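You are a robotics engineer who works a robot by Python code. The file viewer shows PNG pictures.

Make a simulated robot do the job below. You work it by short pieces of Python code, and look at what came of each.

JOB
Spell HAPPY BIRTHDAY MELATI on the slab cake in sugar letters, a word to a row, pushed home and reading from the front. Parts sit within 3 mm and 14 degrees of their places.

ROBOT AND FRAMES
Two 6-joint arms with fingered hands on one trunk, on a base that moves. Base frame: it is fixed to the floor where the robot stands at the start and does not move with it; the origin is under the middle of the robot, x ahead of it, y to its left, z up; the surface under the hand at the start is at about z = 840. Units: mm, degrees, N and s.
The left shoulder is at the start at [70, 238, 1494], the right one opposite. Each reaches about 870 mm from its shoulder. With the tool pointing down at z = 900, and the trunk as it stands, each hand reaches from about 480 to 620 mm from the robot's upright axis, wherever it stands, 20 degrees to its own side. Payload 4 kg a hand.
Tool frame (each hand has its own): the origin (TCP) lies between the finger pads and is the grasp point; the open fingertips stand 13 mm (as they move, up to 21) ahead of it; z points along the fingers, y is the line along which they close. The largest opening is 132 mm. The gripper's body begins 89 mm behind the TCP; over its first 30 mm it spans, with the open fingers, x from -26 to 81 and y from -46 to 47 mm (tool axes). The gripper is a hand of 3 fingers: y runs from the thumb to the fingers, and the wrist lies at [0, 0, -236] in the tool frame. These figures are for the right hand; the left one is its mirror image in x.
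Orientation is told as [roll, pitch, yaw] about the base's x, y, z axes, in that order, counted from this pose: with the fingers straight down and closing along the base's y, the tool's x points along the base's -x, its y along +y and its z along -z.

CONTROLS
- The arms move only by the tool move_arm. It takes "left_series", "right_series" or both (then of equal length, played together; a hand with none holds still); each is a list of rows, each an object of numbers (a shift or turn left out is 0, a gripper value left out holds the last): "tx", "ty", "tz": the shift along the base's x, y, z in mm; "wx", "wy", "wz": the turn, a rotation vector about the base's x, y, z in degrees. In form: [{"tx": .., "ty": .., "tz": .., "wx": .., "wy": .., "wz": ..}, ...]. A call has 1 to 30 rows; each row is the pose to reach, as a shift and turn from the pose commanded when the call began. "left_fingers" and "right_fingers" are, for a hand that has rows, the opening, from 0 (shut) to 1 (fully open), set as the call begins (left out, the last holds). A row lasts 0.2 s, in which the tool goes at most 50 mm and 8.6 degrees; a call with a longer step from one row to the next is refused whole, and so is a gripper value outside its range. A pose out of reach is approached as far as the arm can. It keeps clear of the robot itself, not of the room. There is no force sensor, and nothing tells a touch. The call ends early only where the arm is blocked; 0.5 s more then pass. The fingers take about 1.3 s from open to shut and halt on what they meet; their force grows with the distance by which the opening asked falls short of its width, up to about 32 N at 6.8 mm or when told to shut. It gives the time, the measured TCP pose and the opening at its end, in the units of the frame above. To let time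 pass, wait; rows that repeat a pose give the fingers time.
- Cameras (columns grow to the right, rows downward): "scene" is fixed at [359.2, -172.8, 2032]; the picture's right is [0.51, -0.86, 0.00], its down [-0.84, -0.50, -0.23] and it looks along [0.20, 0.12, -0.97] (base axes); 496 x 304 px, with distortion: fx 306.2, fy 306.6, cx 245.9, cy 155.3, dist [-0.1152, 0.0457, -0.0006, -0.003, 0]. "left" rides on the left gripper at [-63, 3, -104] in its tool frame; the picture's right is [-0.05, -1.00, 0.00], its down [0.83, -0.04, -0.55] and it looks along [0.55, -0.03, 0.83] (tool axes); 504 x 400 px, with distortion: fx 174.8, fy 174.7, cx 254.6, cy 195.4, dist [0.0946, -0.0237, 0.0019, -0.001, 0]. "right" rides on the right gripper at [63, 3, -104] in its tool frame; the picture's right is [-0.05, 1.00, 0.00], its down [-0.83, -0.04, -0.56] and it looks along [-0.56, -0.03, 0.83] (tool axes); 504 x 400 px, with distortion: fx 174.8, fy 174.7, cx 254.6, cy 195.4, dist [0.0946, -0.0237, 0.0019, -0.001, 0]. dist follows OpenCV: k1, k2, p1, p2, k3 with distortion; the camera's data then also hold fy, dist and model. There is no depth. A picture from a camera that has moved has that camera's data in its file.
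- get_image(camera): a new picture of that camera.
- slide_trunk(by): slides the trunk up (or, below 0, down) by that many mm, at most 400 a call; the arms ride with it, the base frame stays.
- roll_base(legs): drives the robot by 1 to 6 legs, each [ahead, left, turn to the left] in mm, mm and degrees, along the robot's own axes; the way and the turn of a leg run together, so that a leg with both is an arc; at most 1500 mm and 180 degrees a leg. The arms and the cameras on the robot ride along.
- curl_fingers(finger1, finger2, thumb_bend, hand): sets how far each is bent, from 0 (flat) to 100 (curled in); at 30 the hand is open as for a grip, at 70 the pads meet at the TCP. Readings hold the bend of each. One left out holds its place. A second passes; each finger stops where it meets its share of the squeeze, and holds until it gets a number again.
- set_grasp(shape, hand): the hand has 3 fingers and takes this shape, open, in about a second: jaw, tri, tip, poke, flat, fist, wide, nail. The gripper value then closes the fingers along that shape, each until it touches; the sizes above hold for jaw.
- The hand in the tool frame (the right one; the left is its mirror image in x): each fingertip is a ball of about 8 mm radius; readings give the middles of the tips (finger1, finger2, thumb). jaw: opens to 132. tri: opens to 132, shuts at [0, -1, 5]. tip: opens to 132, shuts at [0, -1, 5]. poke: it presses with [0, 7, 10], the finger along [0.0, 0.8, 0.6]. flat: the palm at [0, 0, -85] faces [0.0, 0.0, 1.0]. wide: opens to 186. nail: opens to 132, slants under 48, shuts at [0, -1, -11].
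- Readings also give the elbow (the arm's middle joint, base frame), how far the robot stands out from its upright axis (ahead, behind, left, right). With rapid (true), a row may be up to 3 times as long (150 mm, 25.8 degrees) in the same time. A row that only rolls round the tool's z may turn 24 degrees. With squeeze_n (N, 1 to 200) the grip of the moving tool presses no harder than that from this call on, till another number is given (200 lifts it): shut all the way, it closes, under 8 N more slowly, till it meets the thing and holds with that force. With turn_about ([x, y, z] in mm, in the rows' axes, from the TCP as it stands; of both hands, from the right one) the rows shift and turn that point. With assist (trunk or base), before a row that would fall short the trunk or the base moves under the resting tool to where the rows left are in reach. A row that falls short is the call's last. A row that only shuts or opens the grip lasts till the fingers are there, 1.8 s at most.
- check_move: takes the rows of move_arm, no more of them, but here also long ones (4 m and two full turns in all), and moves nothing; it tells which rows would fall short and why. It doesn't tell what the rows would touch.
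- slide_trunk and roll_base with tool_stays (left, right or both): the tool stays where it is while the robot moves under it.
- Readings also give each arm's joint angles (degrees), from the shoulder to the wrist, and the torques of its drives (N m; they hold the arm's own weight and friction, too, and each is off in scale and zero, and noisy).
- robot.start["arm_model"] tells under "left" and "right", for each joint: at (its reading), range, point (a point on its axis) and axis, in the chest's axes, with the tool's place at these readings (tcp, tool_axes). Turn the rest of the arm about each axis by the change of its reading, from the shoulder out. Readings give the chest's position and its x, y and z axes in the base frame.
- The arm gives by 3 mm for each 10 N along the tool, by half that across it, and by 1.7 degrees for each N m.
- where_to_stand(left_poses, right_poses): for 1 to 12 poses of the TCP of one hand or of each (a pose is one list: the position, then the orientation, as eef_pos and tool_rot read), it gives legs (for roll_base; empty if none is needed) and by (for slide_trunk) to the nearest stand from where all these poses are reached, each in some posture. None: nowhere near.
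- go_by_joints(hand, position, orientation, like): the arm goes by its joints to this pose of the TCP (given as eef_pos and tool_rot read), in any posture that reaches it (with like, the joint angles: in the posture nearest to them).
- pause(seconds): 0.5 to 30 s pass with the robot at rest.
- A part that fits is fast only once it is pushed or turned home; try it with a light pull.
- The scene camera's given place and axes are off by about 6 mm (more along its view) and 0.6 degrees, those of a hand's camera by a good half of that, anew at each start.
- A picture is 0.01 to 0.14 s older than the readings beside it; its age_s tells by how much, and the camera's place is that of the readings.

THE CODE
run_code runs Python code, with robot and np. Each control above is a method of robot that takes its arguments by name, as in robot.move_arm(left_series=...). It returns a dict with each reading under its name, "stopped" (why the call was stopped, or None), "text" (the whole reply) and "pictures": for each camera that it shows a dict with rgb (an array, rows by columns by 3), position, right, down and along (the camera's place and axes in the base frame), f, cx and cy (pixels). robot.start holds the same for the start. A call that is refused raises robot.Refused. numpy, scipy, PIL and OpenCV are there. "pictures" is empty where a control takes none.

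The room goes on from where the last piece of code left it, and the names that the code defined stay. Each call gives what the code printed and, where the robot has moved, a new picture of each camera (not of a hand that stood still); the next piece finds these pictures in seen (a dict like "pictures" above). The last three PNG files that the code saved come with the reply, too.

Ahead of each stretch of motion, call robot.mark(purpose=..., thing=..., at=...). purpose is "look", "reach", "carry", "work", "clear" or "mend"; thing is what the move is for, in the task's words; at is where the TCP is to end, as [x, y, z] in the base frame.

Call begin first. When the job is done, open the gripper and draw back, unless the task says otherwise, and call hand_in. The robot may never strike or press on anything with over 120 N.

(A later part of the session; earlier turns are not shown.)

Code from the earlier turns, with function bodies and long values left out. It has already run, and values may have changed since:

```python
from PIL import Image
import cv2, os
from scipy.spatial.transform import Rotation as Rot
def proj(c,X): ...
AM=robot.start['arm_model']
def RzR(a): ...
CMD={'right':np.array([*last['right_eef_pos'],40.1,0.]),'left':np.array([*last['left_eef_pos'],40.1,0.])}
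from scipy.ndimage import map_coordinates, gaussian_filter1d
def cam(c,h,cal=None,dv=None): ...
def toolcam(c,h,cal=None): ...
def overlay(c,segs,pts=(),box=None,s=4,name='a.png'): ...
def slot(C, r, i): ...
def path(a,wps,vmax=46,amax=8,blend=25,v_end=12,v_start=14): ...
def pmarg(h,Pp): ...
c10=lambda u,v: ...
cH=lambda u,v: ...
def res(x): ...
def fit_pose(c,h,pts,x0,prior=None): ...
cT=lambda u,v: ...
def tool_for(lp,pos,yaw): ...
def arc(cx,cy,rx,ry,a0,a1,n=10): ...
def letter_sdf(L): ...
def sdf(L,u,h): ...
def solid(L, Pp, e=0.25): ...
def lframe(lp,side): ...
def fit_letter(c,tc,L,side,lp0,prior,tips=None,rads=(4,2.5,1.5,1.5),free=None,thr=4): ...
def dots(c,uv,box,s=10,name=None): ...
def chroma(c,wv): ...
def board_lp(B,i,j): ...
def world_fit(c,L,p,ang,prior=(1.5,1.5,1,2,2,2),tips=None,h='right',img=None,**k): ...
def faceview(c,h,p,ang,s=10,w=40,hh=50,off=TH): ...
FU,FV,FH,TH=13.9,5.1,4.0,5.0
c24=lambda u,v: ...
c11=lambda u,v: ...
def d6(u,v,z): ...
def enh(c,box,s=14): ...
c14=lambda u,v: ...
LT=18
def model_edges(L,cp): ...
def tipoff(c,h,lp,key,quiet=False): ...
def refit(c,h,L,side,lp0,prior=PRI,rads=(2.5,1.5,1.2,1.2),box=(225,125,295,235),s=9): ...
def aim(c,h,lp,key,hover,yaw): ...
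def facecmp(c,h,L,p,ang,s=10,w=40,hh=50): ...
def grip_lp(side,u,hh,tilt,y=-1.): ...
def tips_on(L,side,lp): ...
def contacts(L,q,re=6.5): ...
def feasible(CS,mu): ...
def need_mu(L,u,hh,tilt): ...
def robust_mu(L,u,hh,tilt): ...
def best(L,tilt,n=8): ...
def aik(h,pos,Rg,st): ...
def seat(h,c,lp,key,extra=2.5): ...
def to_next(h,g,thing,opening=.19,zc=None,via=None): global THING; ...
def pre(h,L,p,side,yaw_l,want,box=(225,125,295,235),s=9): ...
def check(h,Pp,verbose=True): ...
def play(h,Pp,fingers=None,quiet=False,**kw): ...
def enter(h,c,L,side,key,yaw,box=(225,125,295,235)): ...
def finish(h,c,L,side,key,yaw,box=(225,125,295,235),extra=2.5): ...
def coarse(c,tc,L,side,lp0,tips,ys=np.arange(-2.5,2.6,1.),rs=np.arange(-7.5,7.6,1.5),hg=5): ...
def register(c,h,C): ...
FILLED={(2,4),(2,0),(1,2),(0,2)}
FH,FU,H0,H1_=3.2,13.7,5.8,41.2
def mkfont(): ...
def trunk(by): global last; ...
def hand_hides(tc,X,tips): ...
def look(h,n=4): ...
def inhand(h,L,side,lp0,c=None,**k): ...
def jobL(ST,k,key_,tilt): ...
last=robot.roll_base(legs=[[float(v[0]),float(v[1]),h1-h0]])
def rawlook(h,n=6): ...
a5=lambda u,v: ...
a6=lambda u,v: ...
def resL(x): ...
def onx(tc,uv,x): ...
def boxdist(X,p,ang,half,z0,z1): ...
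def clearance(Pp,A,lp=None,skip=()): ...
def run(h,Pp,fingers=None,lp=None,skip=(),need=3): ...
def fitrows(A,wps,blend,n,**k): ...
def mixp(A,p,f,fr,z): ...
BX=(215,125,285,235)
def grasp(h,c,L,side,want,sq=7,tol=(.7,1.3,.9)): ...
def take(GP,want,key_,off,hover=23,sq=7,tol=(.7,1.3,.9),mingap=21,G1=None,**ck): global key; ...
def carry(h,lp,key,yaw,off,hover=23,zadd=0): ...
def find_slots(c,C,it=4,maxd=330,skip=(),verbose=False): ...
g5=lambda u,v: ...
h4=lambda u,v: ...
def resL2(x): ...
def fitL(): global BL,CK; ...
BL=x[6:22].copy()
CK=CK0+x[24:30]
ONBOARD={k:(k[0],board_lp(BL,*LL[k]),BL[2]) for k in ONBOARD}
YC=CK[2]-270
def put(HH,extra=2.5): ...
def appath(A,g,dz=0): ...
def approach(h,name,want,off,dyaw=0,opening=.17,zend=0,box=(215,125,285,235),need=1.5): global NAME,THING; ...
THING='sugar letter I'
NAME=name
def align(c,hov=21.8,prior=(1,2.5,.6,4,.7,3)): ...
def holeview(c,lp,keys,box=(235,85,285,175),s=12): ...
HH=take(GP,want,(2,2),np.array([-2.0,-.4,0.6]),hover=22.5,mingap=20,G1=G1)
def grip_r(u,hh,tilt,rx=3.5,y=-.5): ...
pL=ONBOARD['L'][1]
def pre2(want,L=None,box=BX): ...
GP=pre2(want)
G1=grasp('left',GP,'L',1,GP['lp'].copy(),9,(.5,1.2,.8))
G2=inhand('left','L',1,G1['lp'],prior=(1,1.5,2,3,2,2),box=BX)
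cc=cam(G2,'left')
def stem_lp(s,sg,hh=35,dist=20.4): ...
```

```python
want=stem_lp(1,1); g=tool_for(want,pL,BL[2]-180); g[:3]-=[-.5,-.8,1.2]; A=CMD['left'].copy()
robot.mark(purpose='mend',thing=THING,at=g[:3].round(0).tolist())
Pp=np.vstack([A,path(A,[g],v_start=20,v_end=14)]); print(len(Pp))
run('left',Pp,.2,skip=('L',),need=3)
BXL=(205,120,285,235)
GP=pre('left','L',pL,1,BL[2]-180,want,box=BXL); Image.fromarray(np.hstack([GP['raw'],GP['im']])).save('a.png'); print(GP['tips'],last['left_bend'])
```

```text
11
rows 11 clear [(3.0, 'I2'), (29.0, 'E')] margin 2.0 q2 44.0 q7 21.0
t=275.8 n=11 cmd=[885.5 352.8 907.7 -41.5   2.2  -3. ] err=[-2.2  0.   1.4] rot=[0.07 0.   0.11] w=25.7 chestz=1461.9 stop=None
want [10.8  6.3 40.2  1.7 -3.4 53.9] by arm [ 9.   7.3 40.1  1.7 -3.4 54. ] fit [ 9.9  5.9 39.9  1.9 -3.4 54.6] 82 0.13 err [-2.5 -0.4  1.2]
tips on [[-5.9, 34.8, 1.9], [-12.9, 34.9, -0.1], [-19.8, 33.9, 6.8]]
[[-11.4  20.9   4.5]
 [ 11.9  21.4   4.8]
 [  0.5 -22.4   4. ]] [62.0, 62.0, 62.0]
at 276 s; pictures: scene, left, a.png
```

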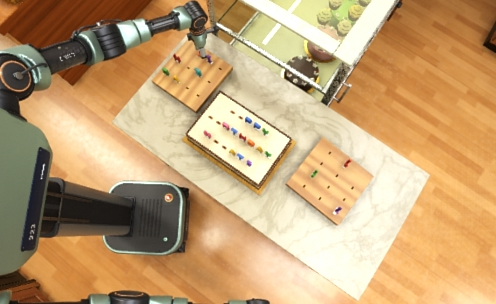

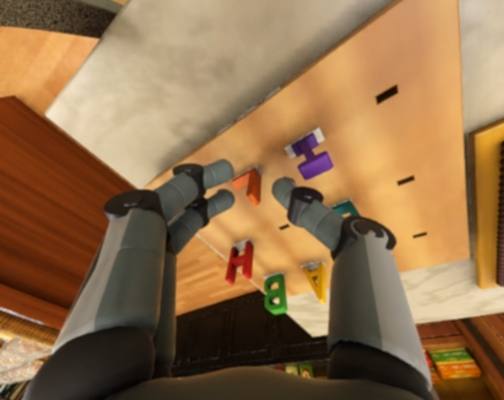

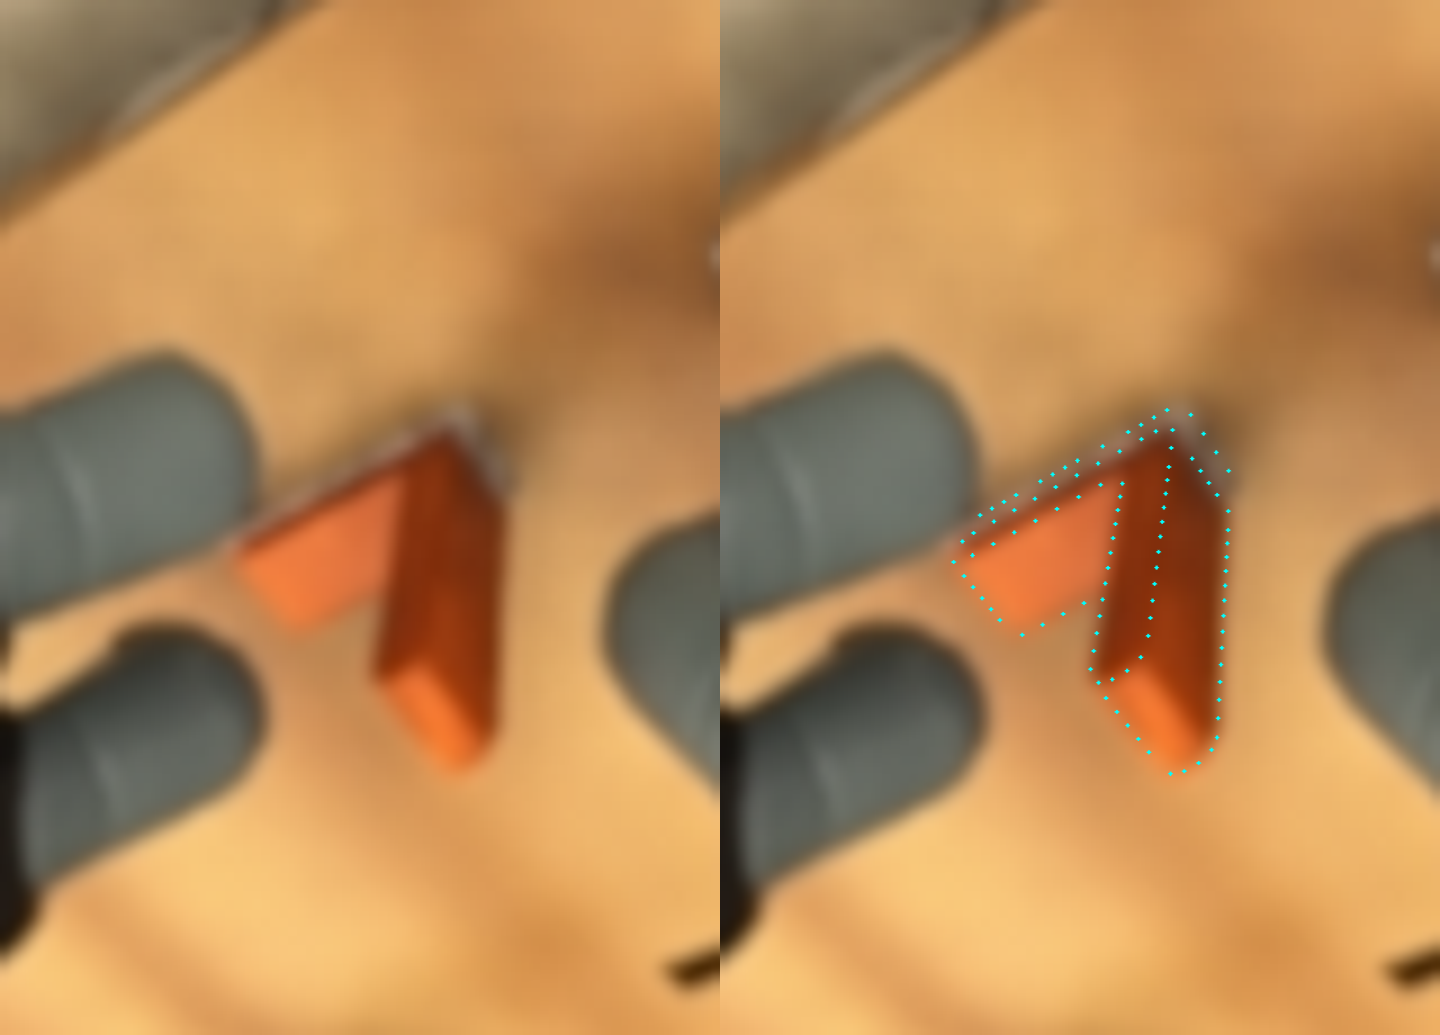

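```python
last=robot.curl_fingers(finger2=80,thumb_bend=80,hand='left'); print(last['text'][:600]); print(last['left_bend'])
def inh2(lp0,prior=(1.5,1.5,1.2,4,4,4),rads=(3,2,1.5,1.2)):
    c=look('left',8); lp,info=fit_letter(c,toolcam(c,'left'),NAME[0],1,np.array(lp0,float),np.array(prior,float),tips=c['tips'],rads=rads); c['lp']=lp
    print('in hand',lp.round(1),info['n'],info['med'].round(2),'sd',info['sd'].round(1),'err',(c['tcp']-c['cmd'][:3]).round(1))
    R,t=lframe(lp,1); print('tips in letter',((c['tips']-t)@R).round(1).tolist())
    c['im']=dots(c,info['uv'],BXL,9); c['raw']=overlay(c,[],box=BXL,s=9,name=None); Image.fromarray(np.hstack([c['raw'],c['im']])).resize((1120,805)).save('a.png'); return c
G1=inh2(GP['lp'])
```

```text
time: 277.1
left_eef_pos: [883.3, 352.5, 909.4]
left_tool_rot: [3.0, 2.2, -41.6]
left_gripper_width: 13.2
left_shape: fingers
left_bend: [62.0, 70.0, 71.0]
left_fingertips: [[-11.4, 20.9, 4.5], [11.9, 10.3, 2.1], [0.2, -4.2, -0.2]]
left_joint angles: [20.1, 45.2, 0.0, 39.4, 40.6, -74.1, 75.5]
left_joint torques: [8.73, 14.27, -0.25, 3.53, -0.14, -0.07, 0.11]
left_elbow: [603.2, 451.5, 1259.9]
right_eef_pos: [69.0, -258.8, 992.2]
right_tool_rot: [-5.1, -34.0, 167.4]
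right_gripper_width: 24.6
right_shape: jaw
right_bend: [62.0, 62.0, 62.0]
right_fingertips: [[12.2, 20.4, 5.6], [-11.7, 21.6, 5.1]
[62.0, 70.0, 71.0]
in hand [10.7  8.2 40.4 -1.7 -3.  51.9] 50 0.26 sd [0.5 0.2 1.  0.7 0.6 1.2] err [-2.4 -0.6  1.5]
tips in letter [[-4.8, -26.9, 34.5], [1.2, -2.2, 38.3], [-17.5, -2.5, 40.0]]
at 277 s; pictures: scene, left, a.png
```

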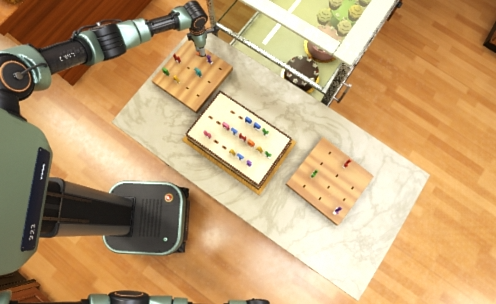

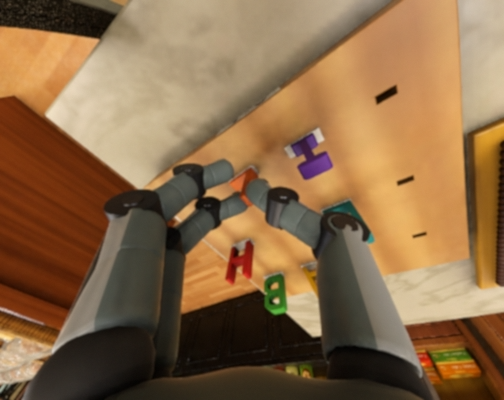

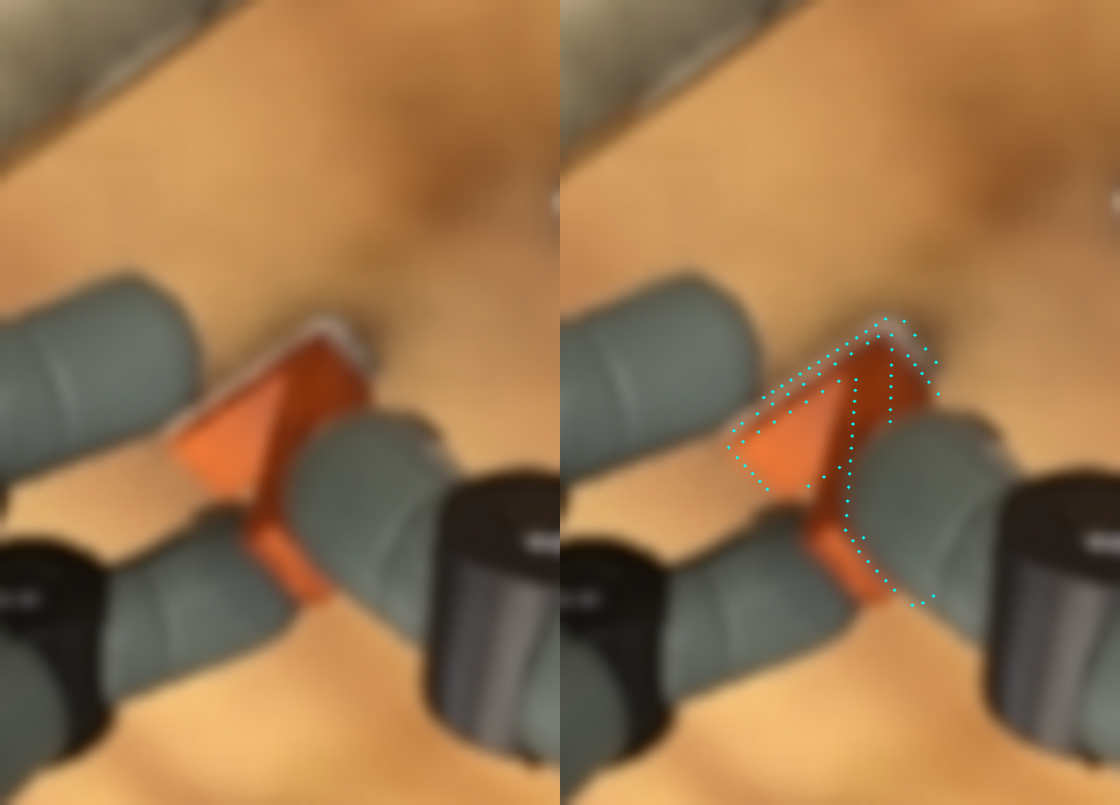

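```python
def multi(c,lp0,prior=(1.5,1.5,.8,3,3,3),rng=(-6,-3,0,3,6),piv=(0,0,0)):
    tc=toolcam(c,'left'); res=[]; R0=Rot.from_rotvec(lp0[3:],degrees=True)
    g=c['rgb'].astype(np.float32); G=np.sqrt(np.sqrt(sum(cv2.Sobel(g[...,k],cv2.CV_32F,1,0,ksize=3)**2+cv2.Sobel(g[...,k],cv2.CV_32F,0,1,ksize=3)**2 for k in range(3))))
    for a in rng:
        for b in rng:
            R1=R0*Rot.from_rotvec([a,b,0],degrees=True); pv=np.array(piv,float); l=np.r_[lp0[:3]+R0.apply(pv)-R1.apply(pv),R1.as_rotvec(degrees=True)]
            lp,info=fit_letter(c,tc,NAME[0],1,l,np.array(prior,float),tips=c['tips'],rads=(2,1.5,1.2))
            res.append((map_coordinates(G,[info['uv'][:,1],info['uv'][:,0]],order=1).mean(),info['n'],info['med'],lp,info))
    res.sort(key=lambda r:-r[0]); return res
res=multi(G1,GP['lp'],rng=(-4,0,4))
for r in res[:5]: R,t=lframe(r[3],1); print(round(r[0],2),r[1],r[2].round(2),r[3].round(1),((G1['tips']-t)@R).round(1).tolist())
Image.fromarray(np.hstack([dots(G1,r[4]['uv'],BXL,7) for r in res[:3]])).save('a.png')
```

```text
13.41 65 0.18 [10.5  7.6 39.8  4.2 -5.6 49.9] [[-8.1, -24.4, 35.2], [-1.5, 0.3, 37.8], [-20.2, 0.7, 37.9]]
12.54 53 0.39 [11.4  7.3 40.  -3.7 -3.9 52.9] [[-4.0, -29.3, 33.0], [1.5, -4.7, 37.8], [-17.2, -5.4, 39.4]]
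12.48 47 0.27 [11.   7.8 40.1  2.3 -1.1 51.7] [[-4.8, -24.7, 36.1], [1.2, 0.2, 38.1], [-17.5, 0.0, 39.8]]
12.36 43 0.29 [10.7  7.4 39.7  3.1 -6.4 55.4] [[-5.6, -26.0, 34.7], [-1.4, -0.8, 37.7], [-20.1, -2.2, 37.8]]
12.35 52 0.37 [10.7  8.  40.1 -0.3 -2.4 53.8] [[-3.8, -26.2, 34.9], [1.3, -1.2, 38.0], [-17.3, -2.2, 39.7]]
at 277 s; pictures: a.png
```

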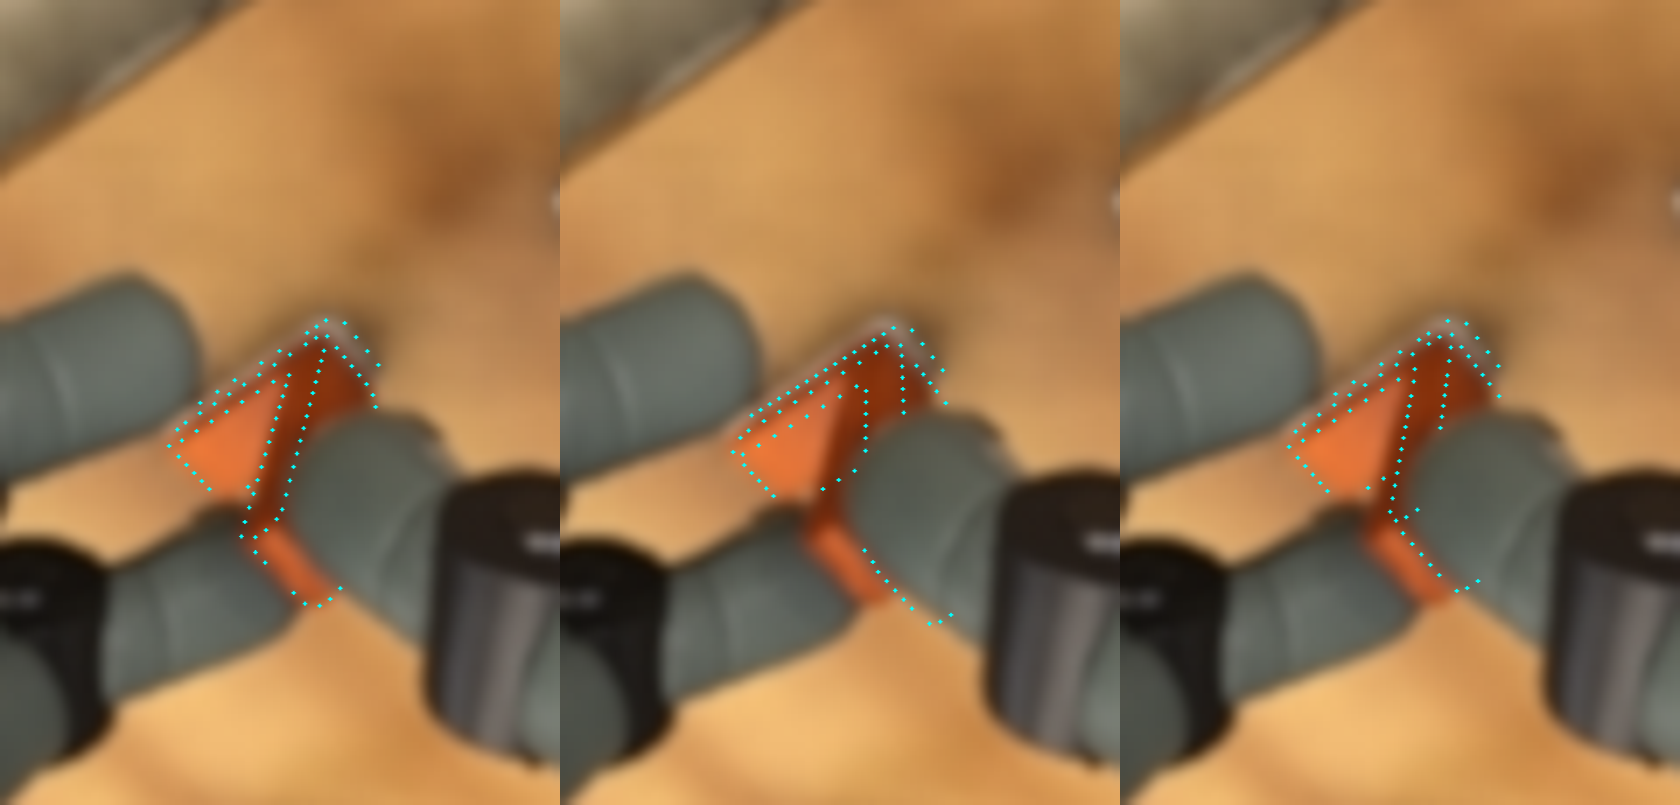

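```python
G1['lp']=res[0][3]; A=CMD['left'].copy(); dl=np.r_[cam(G1,'left')['Rtool']@[-.6,-2.3,0],0,0,0]; dl[2]=0; up=np.array([0,0,1.,0,0,0])
robot.mark(purpose='carry',thing=THING,at=(slot(CK,2,2)+[0,0,40]).round(0).tolist())
play('left',[A+dl*.7+up*1,A+dl+up*5,A+dl+up*10,A+dl+up*13])
def inh3(lp0,rng=(-3,0,3),piv=(-10.4,0,-38),prior=(1.5,1.5,1.,3,3,3)):
    c=look('left',8); res=multi(c,np.array(lp0,float),prior,rng,piv); _,n,med,lp,info=res[0]; c['lp']=lp; c['res']=res
    print('in hand',lp.round(1),n,med.round(2),'scores',[round(r[0],1) for r in res[:3]],'err',(c['tcp']-c['cmd'][:3]).round(1))
    R,t=lframe(lp,1); print('tips in letter',((c['tips']-t)@R).round(1).tolist()[1:],c['tips'].tolist()[1:])
    c['im']=dots(c,info['uv'],BXL,9); c['raw']=overlay(c,[],box=BXL,s=9,name=None); Image.fromarray(np.hstack([c['raw'],c['im']])).resize((1120,805)).save('a.png'); return c
G2=inh3(G1['lp']); cc=cam(G2,'left'); print('foot above board',(cc['ptool']+cc['Rtool']@G2['lp'][:3]-pL).round(1))
```

```text
t=278.1 n=4 cmd=[884.4 350.7 920.7 -41.5   2.2  -3. ] err=[-3.  -0.1  2.1] rot=[ 0.   -0.07  0.01] w=12.8 chestz=1461.9 stop=None
in hand [10.4  8.  39.6  4.3 -5.4 49.4] 59 0.18 scores [np.float32(14.1), np.float32(14.1), np.float32(14.1)] err [-2.5  0.   2.3]
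tips in letter [[-0.8, 0.3, 37.5], [-20.4, 1.2, 37.7]] [[12.1, 11.2, 2.3], [0.2, -4.2, -0.2]]
foot above board [-1.6 -0.3 14.7]
at 278 s; pictures: scene, left, a.png
```

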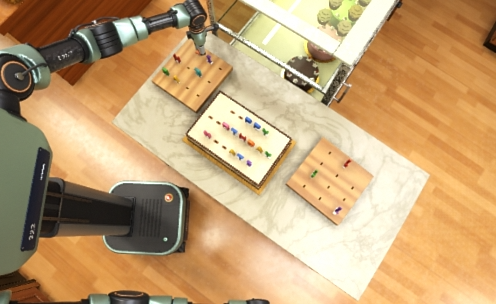

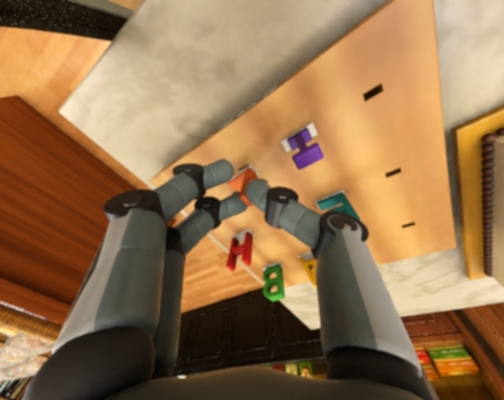

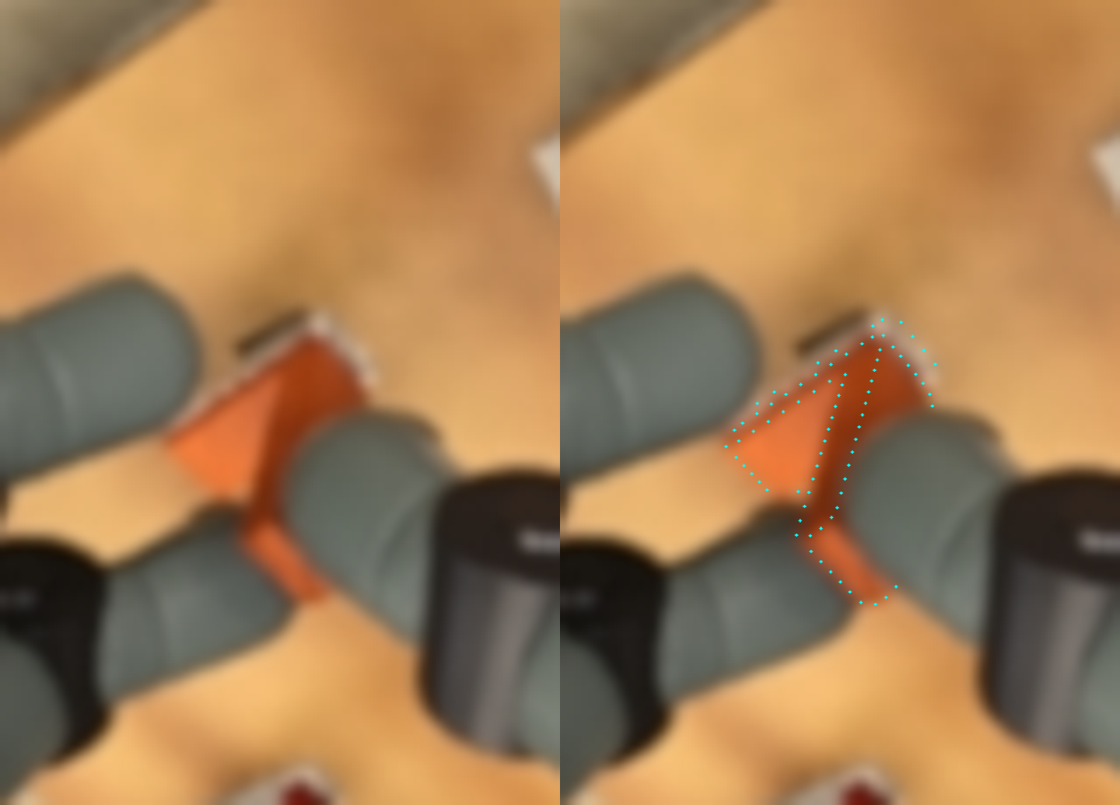

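```python
key=(2,2)
carry('left',G2['lp'],key,YC,np.array([-1.8,-.2,1.2]),hover=22.5)
HH=inh3(G2['lp']); register(HH,'left',CK); tipoff(HH,'left',HH['lp'],key)
```

```text
rows 28 clear [(3.0, 'I2'), (7.0, (1, 2))] margin 6.0 q2 7.0 q7 -73.0
Traceback (most recent call last):
  File "code134", line 2, in <module>
    carry('left',G2['lp'],key,YC,np.array([-1.8,-.2,1.2]),hover=22.5)
    ~~~~~^^^^^^^^^^^^^^^^^^^^^^^^^^^^^^^^^^^^^^^^^^^^^^^^^^^^^^^^^^^^
  File "code80", line 6, in carry
    ONBOARD.pop(NAME,None); return run(h,fitrows(A,wps,[7,25,40,40,20,4],30),lp=lp,need=4)
                                   ~~~^^^^^^^^^^^^^^^^^^^^^^^^^^^^^^^^^^^^^^^^^^^^^^^^^^^^
  File "code78", line 19, in run
    if cl[0][0]<need: raise RuntimeError('too close')
                      ^^^^^^^^^^^^^^^^^^^^^^^^^^^^^^^
RuntimeError: too close
at 278 s; pictures: none, as the robot has not moved
```

```python
def carry_rows(lp,key,off,hover,first=32,second=72):
    A=CMD['left'].copy(); tg=slot(CK,*key); p=tool_for(lp,tg+[0,0,hover],YC); p[:3]-=off; zhi=CK[3]+44+LT+9+(p[2]-tg[2]-hover)
    wps=[mixp(A,p,0,0,A[2]+first),mixp(A,p,.02,.12,A[2]+second),mixp(A,p,.25,.32,zhi),mixp(A,p,.8,.72,zhi),mixp(A,p,1,.9,zhi-2),mixp(A,p,1,1,p[2]+8),p]
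    return fitrows(A,wps,[7,25,40,40,20,4],30)
Pp=carry_rows(G2['lp'],key,np.array([-1.8,-.2,1.2]),22.5,30,62)
print([clearance(Pp[i+1:i+2],Pp[i],G2['lp'])[0] for i in range(0,8)], clearance(Pp[:1],CMD['left'],G2['lp']))
if clearance(Pp[3:],Pp[2],G2['lp'])[0][0]>=5:
    run('left',Pp,lp=G2['lp'],need=2.5)
    HH=inh3(G2['lp']); register(HH,'left',CK); tipoff(HH,'left',HH['lp'],key)
```

```text
[(np.float64(7.0), 'I2'), (np.float64(20.0), 'I2'), (np.float64(26.0), 'I2'), (np.float64(27.0), 'I2'), (np.float64(31.0), 'I2'), (np.float64(27.0), 'I2'), (np.float64(27.0), 'I2'), (np.float64(35.0), 'I2')] [(np.float64(3.0), 'I2'), (np.float64(51.0), 'E')]
rows 28 clear [(3.0, 'I2'), (7.0, (1, 2))] margin 6.0 q2 7.0 q7 -73.0
t=284.8 n=28 cmd=[ 582.2   70.6  969.2 -225.2    3.    -6. ] err=[-2.  -0.4  2.7] rot=[ 0.03 -0.13  0.25] w=12.7 chestz=1461.5 stop=None
in hand [ 9.8  7.8 39.6  4.1 -6.3 48. ] 68 0.17 scores [np.float32(16.7), np.float32(16.6), np.float32(16.6)] err [-1.9 -0.7  2.1]
tips in letter [[-0.6, 0.2, 37.5], [-19.5, 0.7, 37.4]] [[12.1, 11.2, 2.3], [0.0, -3.1, 0.0]]
slots 3 dv [-0.7  0.1  0.3  0.   0.   0. ] max 0.17
top [-0.5 -0.4 67.7] foot [-0.9  0.1 23.7] tip [-1.1  0.3  5.7] yaw 1.6
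at 285 s; pictures: scene, left, a.png
```

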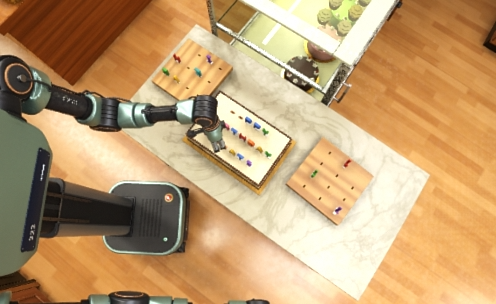

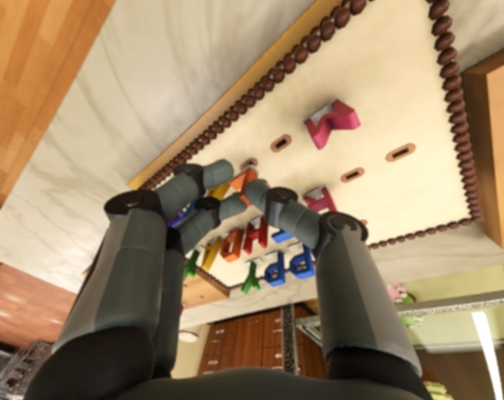

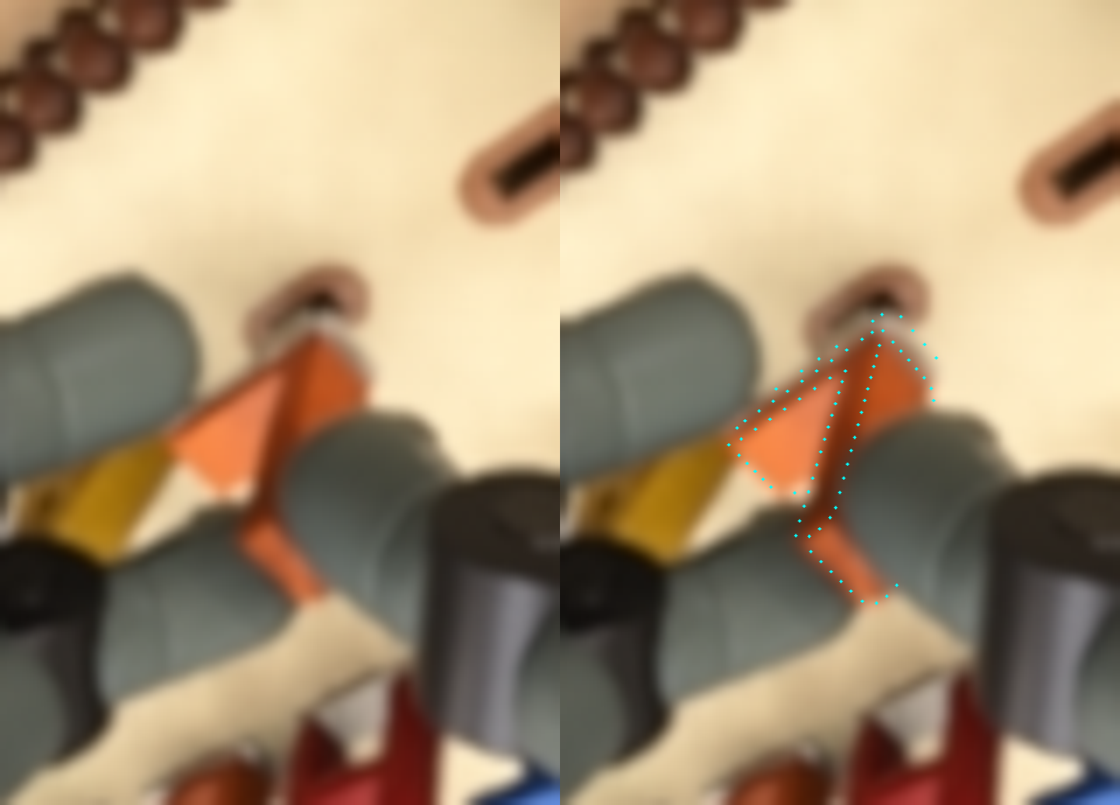

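```python
A=CMD['left'].copy(); p=aim(HH,'left',HH['lp'],key,19.7,YC); print((p-A).round(1))
play('left',[A+(p-A)*[.9,.9,.5,.9,.9,.9],p])
H2_=inh3(HH['lp'],rng=(0,),prior=(1,1,.6,2,2,2)); register(H2_,'left',CK); tipoff(H2_,'left',H2_['lp'],key)
def tabview(c,box=(232,148,272,182),s=24):
    cc=cam(c,'left'); x0,y0,x1,y1=box; im=np.ascontiguousarray(cv2.resize(c['rgb'][y0:y1,x0:x1],None,fx=s,fy=s,interpolation=cv2.INTER_CUBIC)); raw=im.copy()
    def dr(X,col):
        for u,v in proj(cc,np.array(X)): cv2.circle(im,(int((u-x0+.5)*s),int((v-y0+.5)*s)),2,col,-1)
    RK=RzR(CK[2]); p=slot(CK,*key); dr([p+RK@[a,b,0] for a in(-2.5,2.5) for b in np.linspace(-5.5,5.5,7)],(0,255,0))
    R,t=lframe(c['lp'],1); dr([cc['ptool']+cc['Rtool']@(t+R@[u,w,-LT]) for u in np.linspace(-4.75,4.75,6) for w in(-2,2)],(255,0,255))
    dr([cc['ptool']+cc['Rtool']@(t+R@[u,w,0]) for u in np.linspace(-FU,FU,12) for w in(-FV,FV)],(0,255,255))
    return np.hstack([raw,im])
Image.fromarray(tabview(H2_)).save('b.png')
```

```text
[ 1.1  0.3 -4.3 -1.6  0.9 -0.2]
t=285.7 n=2 cmd=[ 583.3   71.   965.  -226.9    3.9   -6.2] err=[-1.4 -1.   1.8] rot=[-0.06 -0.09  0.37] w=12.7 chestz=1461.5 stop=None
in hand [ 9.9  7.7 39.6  4.1 -6.1 48. ] 67 0.22 scores [np.float32(16.3)] err [-0.7 -1.5  1.7]
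tips in letter [[-0.5, 0.1, 37.5], [-19.3, 0.7, 37.5]] [[12.1, 11.2, 2.3], [0.0, -3.1, 0.0]]
slots 3 dv [-0.6  1.1  0.9  0.  -0.   0.1] max 0.25
top [ 1.3  0.6 63.8] foot [ 1.4  0.4 19.8] tip [1.4 0.3 1.8] yaw 0.2
at 286 s; pictures: scene, left, a.png, b.png
```

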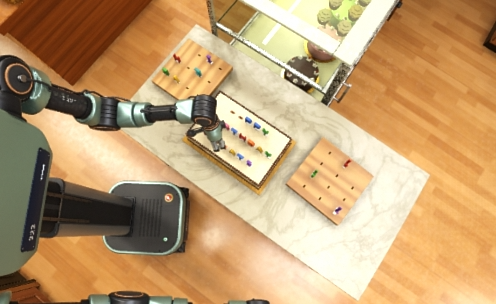

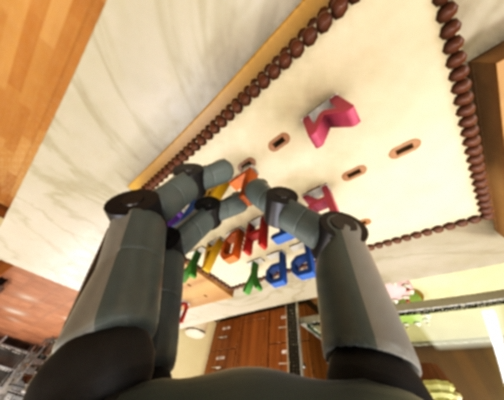

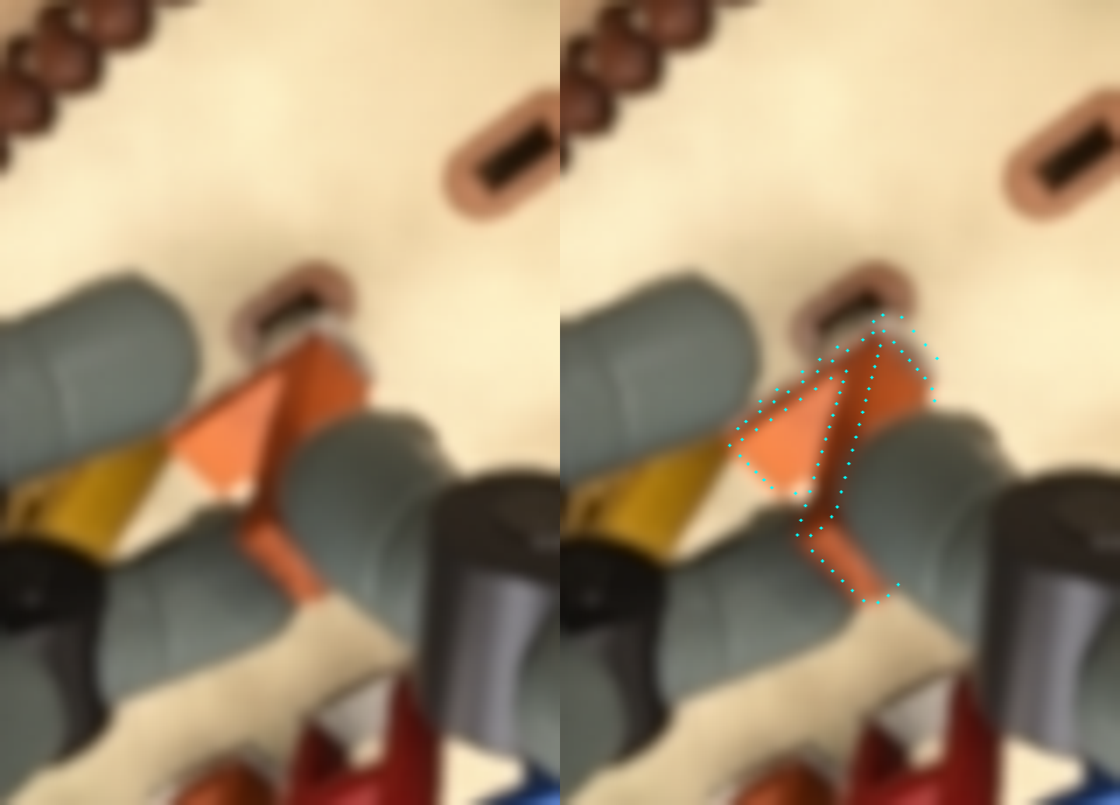

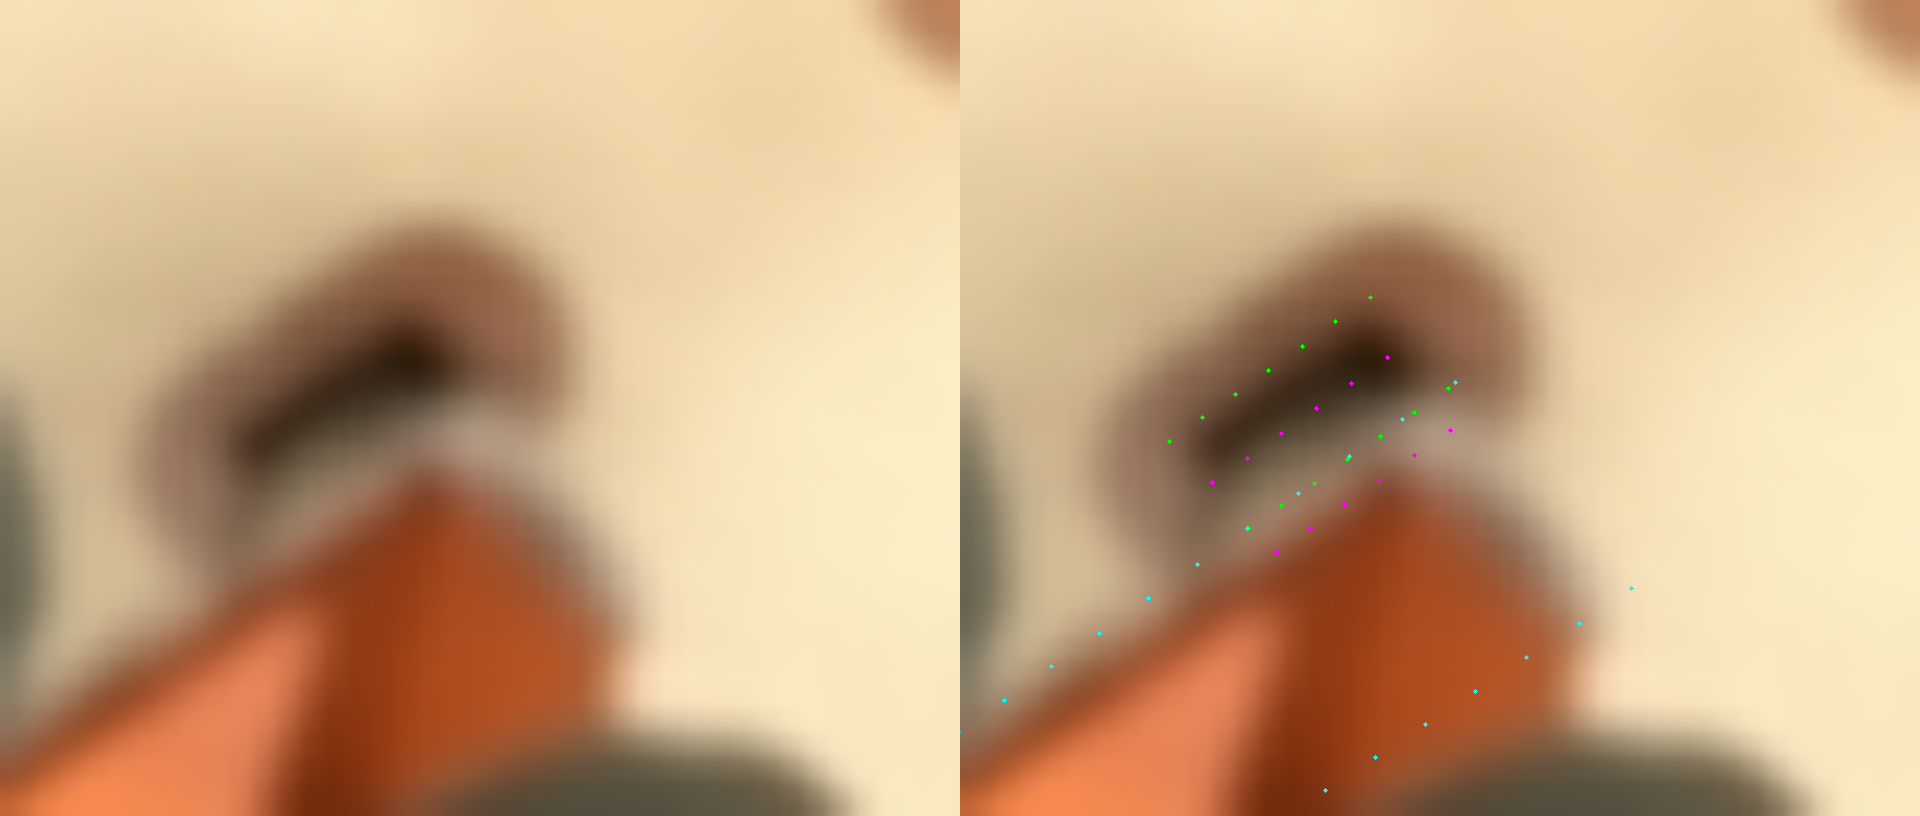

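```python
A=CMD['left'].copy()
play('left',[A+d6(-1.3,-.2,-.3),A+d6(-1.3,-.2,-2),A+d6(-1.3,-.2,-4.2)])
H3_=inh3(H2_['lp'],rng=(0,),prior=(1,1,1,2,2,2)); register(H3_,'left',CK); tipoff(H3_,'left',H3_['lp'],key)
Image.fromarray(tabview(H3_,s=14)).save('b.png')
```

```text
t=286.5 n=3 cmd=[ 582.    70.9  960.8 -226.9    3.9   -6.2] err=[-2.  -0.5  1.9] rot=[ 0.08 -0.09  0.37] w=12.7 chestz=1461.5 stop=None
in hand [10.2  7.7 39.9  4.1 -6.1 47.9] 66 0.21 scores [np.float32(16.4)] err [-1.3 -0.9  1.3]
tips in letter [[-1.6, 0.1, 38.7], [-19.6, 0.6, 37.7]] [[11.7, 10.6, 1.3], [0.0, -3.1, 0.0]]
slots 3 dv [-0.2  0.4  1.   0.  -0.   0.1] max 0.24
top [-0.  -0.  59.1] foot [ 0.1 -0.1 15.1] tip [ 0.1 -0.1 -2.9] yaw 0.3
at 287 s; pictures: scene, left, a.png, b.png
```

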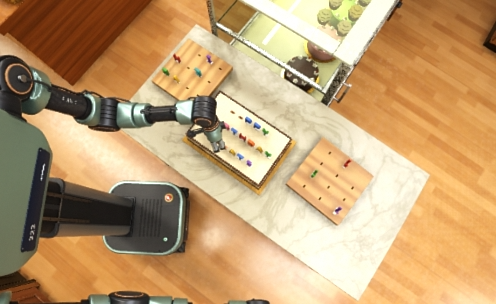

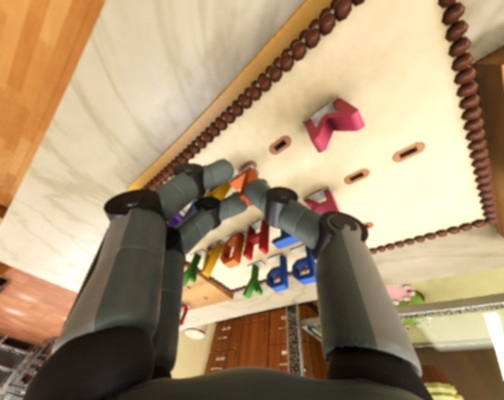

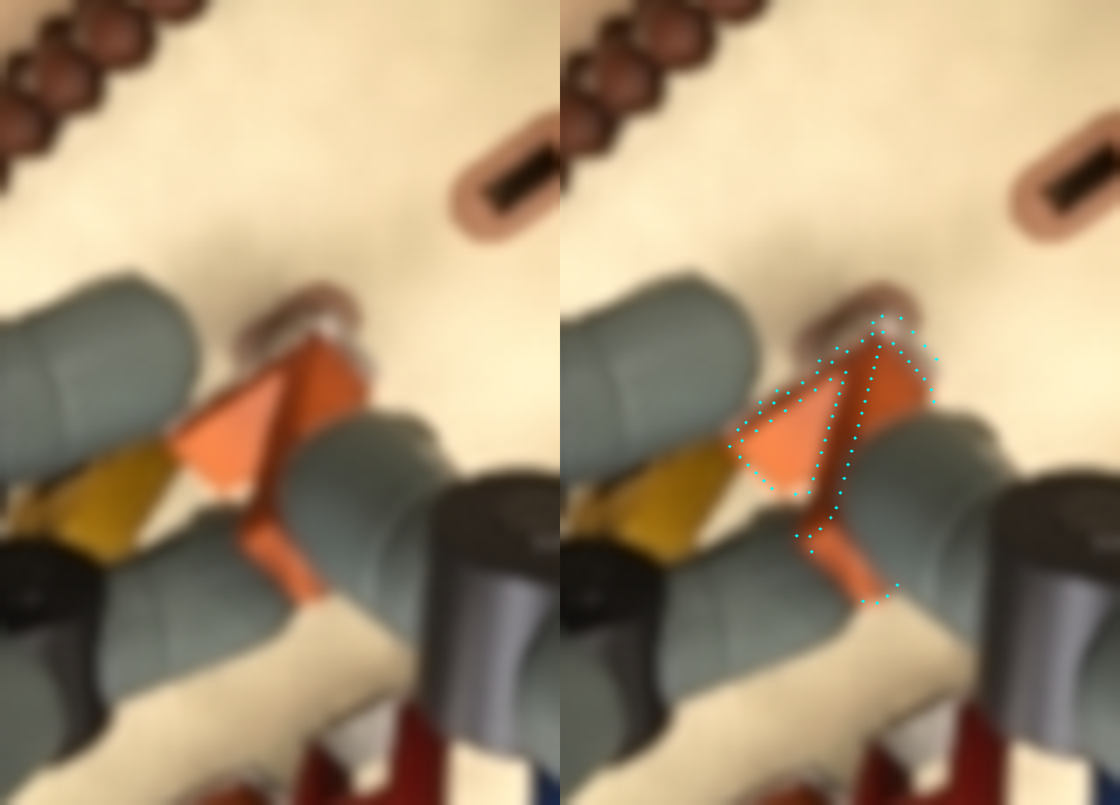

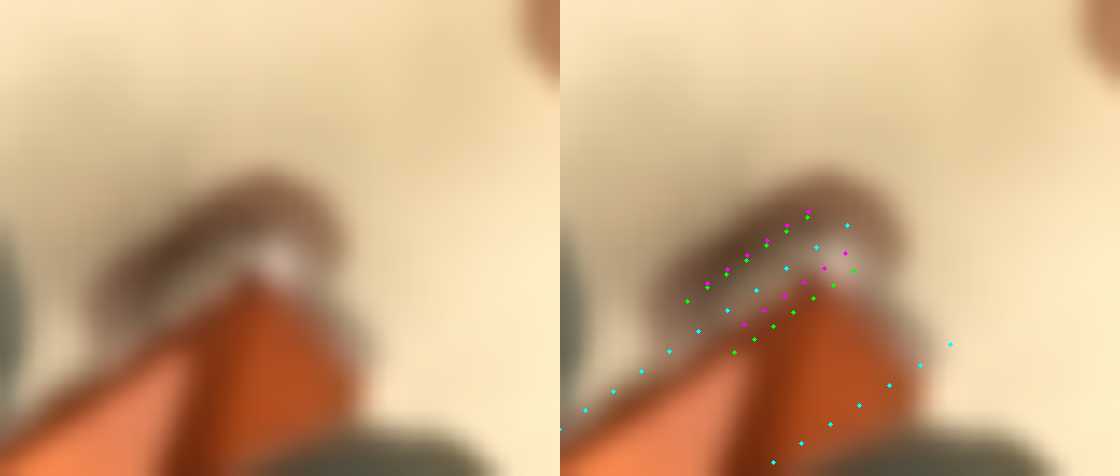

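```python
seat('left',H3_,H3_['lp'],key,1.8)
K=inh3(H3_['lp'],rng=(-2,0,2),prior=(1,1,1,2,2,2)); register(K,'left',CK); o,_=tipoff(K,'left',K['lp'],key)
```

```text
t=287.9 n=5 cmd=[ 582.    70.9  943.9 -226.9    3.9   -6.2] err=[-3.  -0.8  2.5] rot=[-0.13 -0.15  0.37] w=12.5 chestz=1461.2 stop=None
in hand [10.7  7.3 40.1  5.1 -6.7 48.2] 62 0.19 scores [np.float32(15.7), np.float32(15.7), np.float32(15.7)] err [-2.7 -1.1  2.6]
tips in letter [[-2.3, -0.2, 38.9], [-20.3, 0.2, 37.7]] [[11.7, 10.6, 1.3], [0.0, -3.1, 0.0]]
slots 3 dv [ 0.6  0.7  1.   0.  -0.   0.1] max 0.25
top [-0.4 -0.8 43.3] foot [ 0.2 -0.3 -0.7] tip [  0.5  -0.1 -18.7] yaw 0.0
at 288 s; pictures: scene, left, a.png
```

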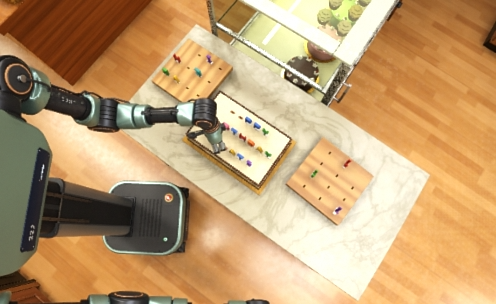

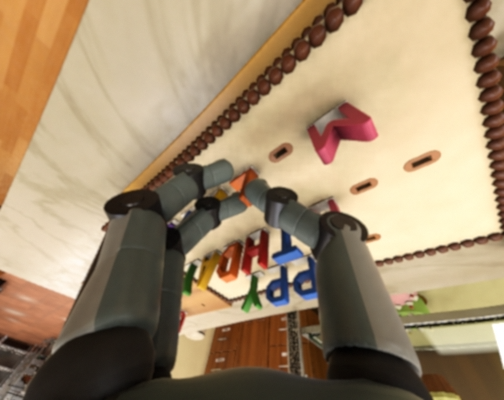

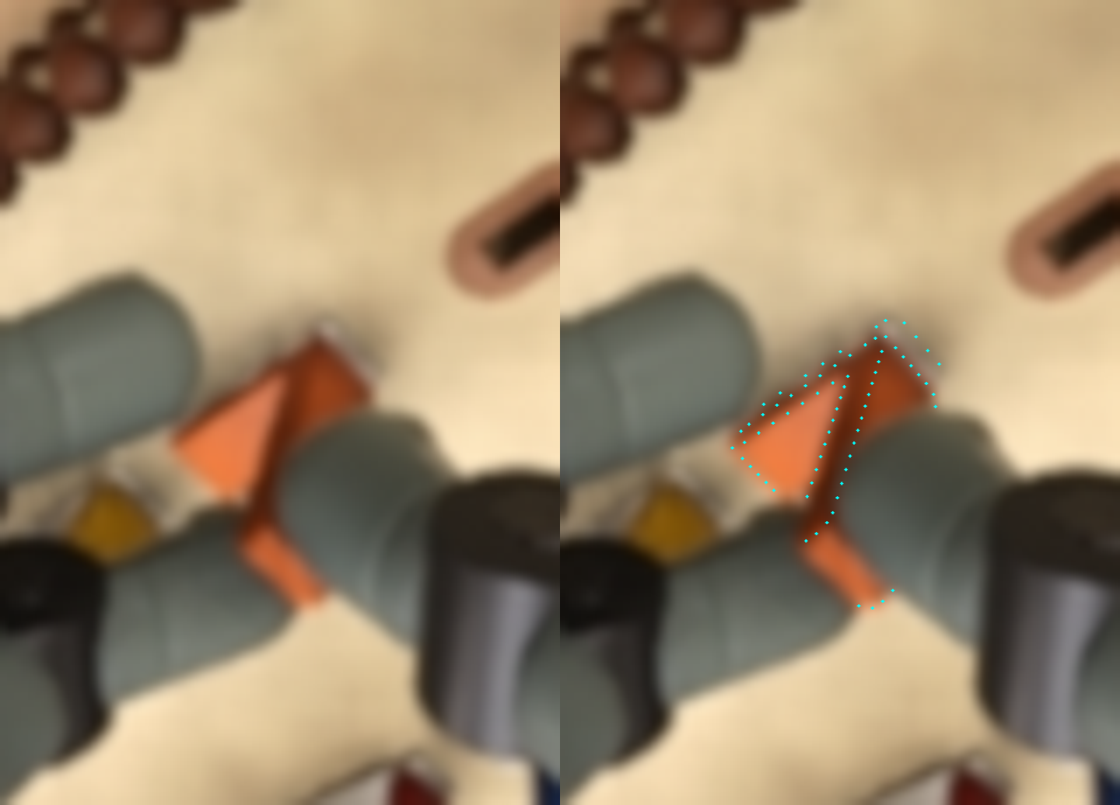

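```python
FILLED.add((2,2)); ONBOARD.pop('L',None)
def appath2(A,g,hold=1):
    zc=CK[3]+44+13+10; w0=mixp(A,g,0,0,max(zc,A[2]+22)); w0[4:]=A[4:]
    w1=mixp(A,g,.25,.2,zc+5); w2=mixp(A,g,.75,.7,zc)
    return np.vstack([A]*hold+[fitrows(A,[w0,w1,w2,mixp(A,g,1,.95,BL[3]+44+13+22),mixp(A,g,1,1,BL[3]+44+13+6),g],[8,40,40,15,5],30-hold,v_start=12)])
def approach2(name,want,off,opening=.17,need=1.5,dry=False):
    global THING,NAME
    L=name[0]; pL=ONBOARD[name][1]; g=tool_for(want,pL,BL[2]-180); g[:3]-=off; A=CMD['left'].copy(); Pp=appath2(A,g)
    if dry: print(np.c_[Pp,pmarg('left',Pp)[1]].round(0),clearance(Pp,A,None,(name,key))); return
    THING='sugar letter '+L; NAME=name; robot.mark(purpose='reach',thing=THING,at=g[:3].round(0).tolist())
    run('left',Pp,opening,skip=(name,key),need=need)
    return pre2(want)
want=grip_r(0,40.7,0,y=-.7); print(want.round(1))
GP=approach2('I2',want,np.array([-.6,-.6,1.3]))
print(last['left_shape'],GP['tips'])
```

```text
[ 0.  -3.2 45.2  3.5  0.   0. ]
rows 23 clear [(7.0, (2, 3)), (15.0, (2, 0))] margin 8.0 q2 7.0 q7 -76.0
t=294.3 n=23 cmd=[877.  311.3 913.5 -95.4   0.   -3.5] err=[-2.1  0.1  0.9] rot=[0.21 0.08 0.05] w=21.9 chestz=1461.1 stop=None
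want [ 0.  -3.2 45.2  3.5  0.   0. ] by arm [-0.8 -1.9 44.1  3.4 -0.2  0. ] fit [-0.8 -2.  44.1  3.3 -0.8 -0.1] 72 0.19 err [-1.6  0.1  0.1]
tips on [[12.2, 39.6, 4.0], [0.2, 40.0, -2.4], [-11.8, 39.2, 3.7]]
jaw [[-12.5  19.8   5.1]
 [ 11.6  19.1   5.8]
 [ -0.5 -19.9   4. ]]
at 294 s; pictures: scene, left, a.png
```

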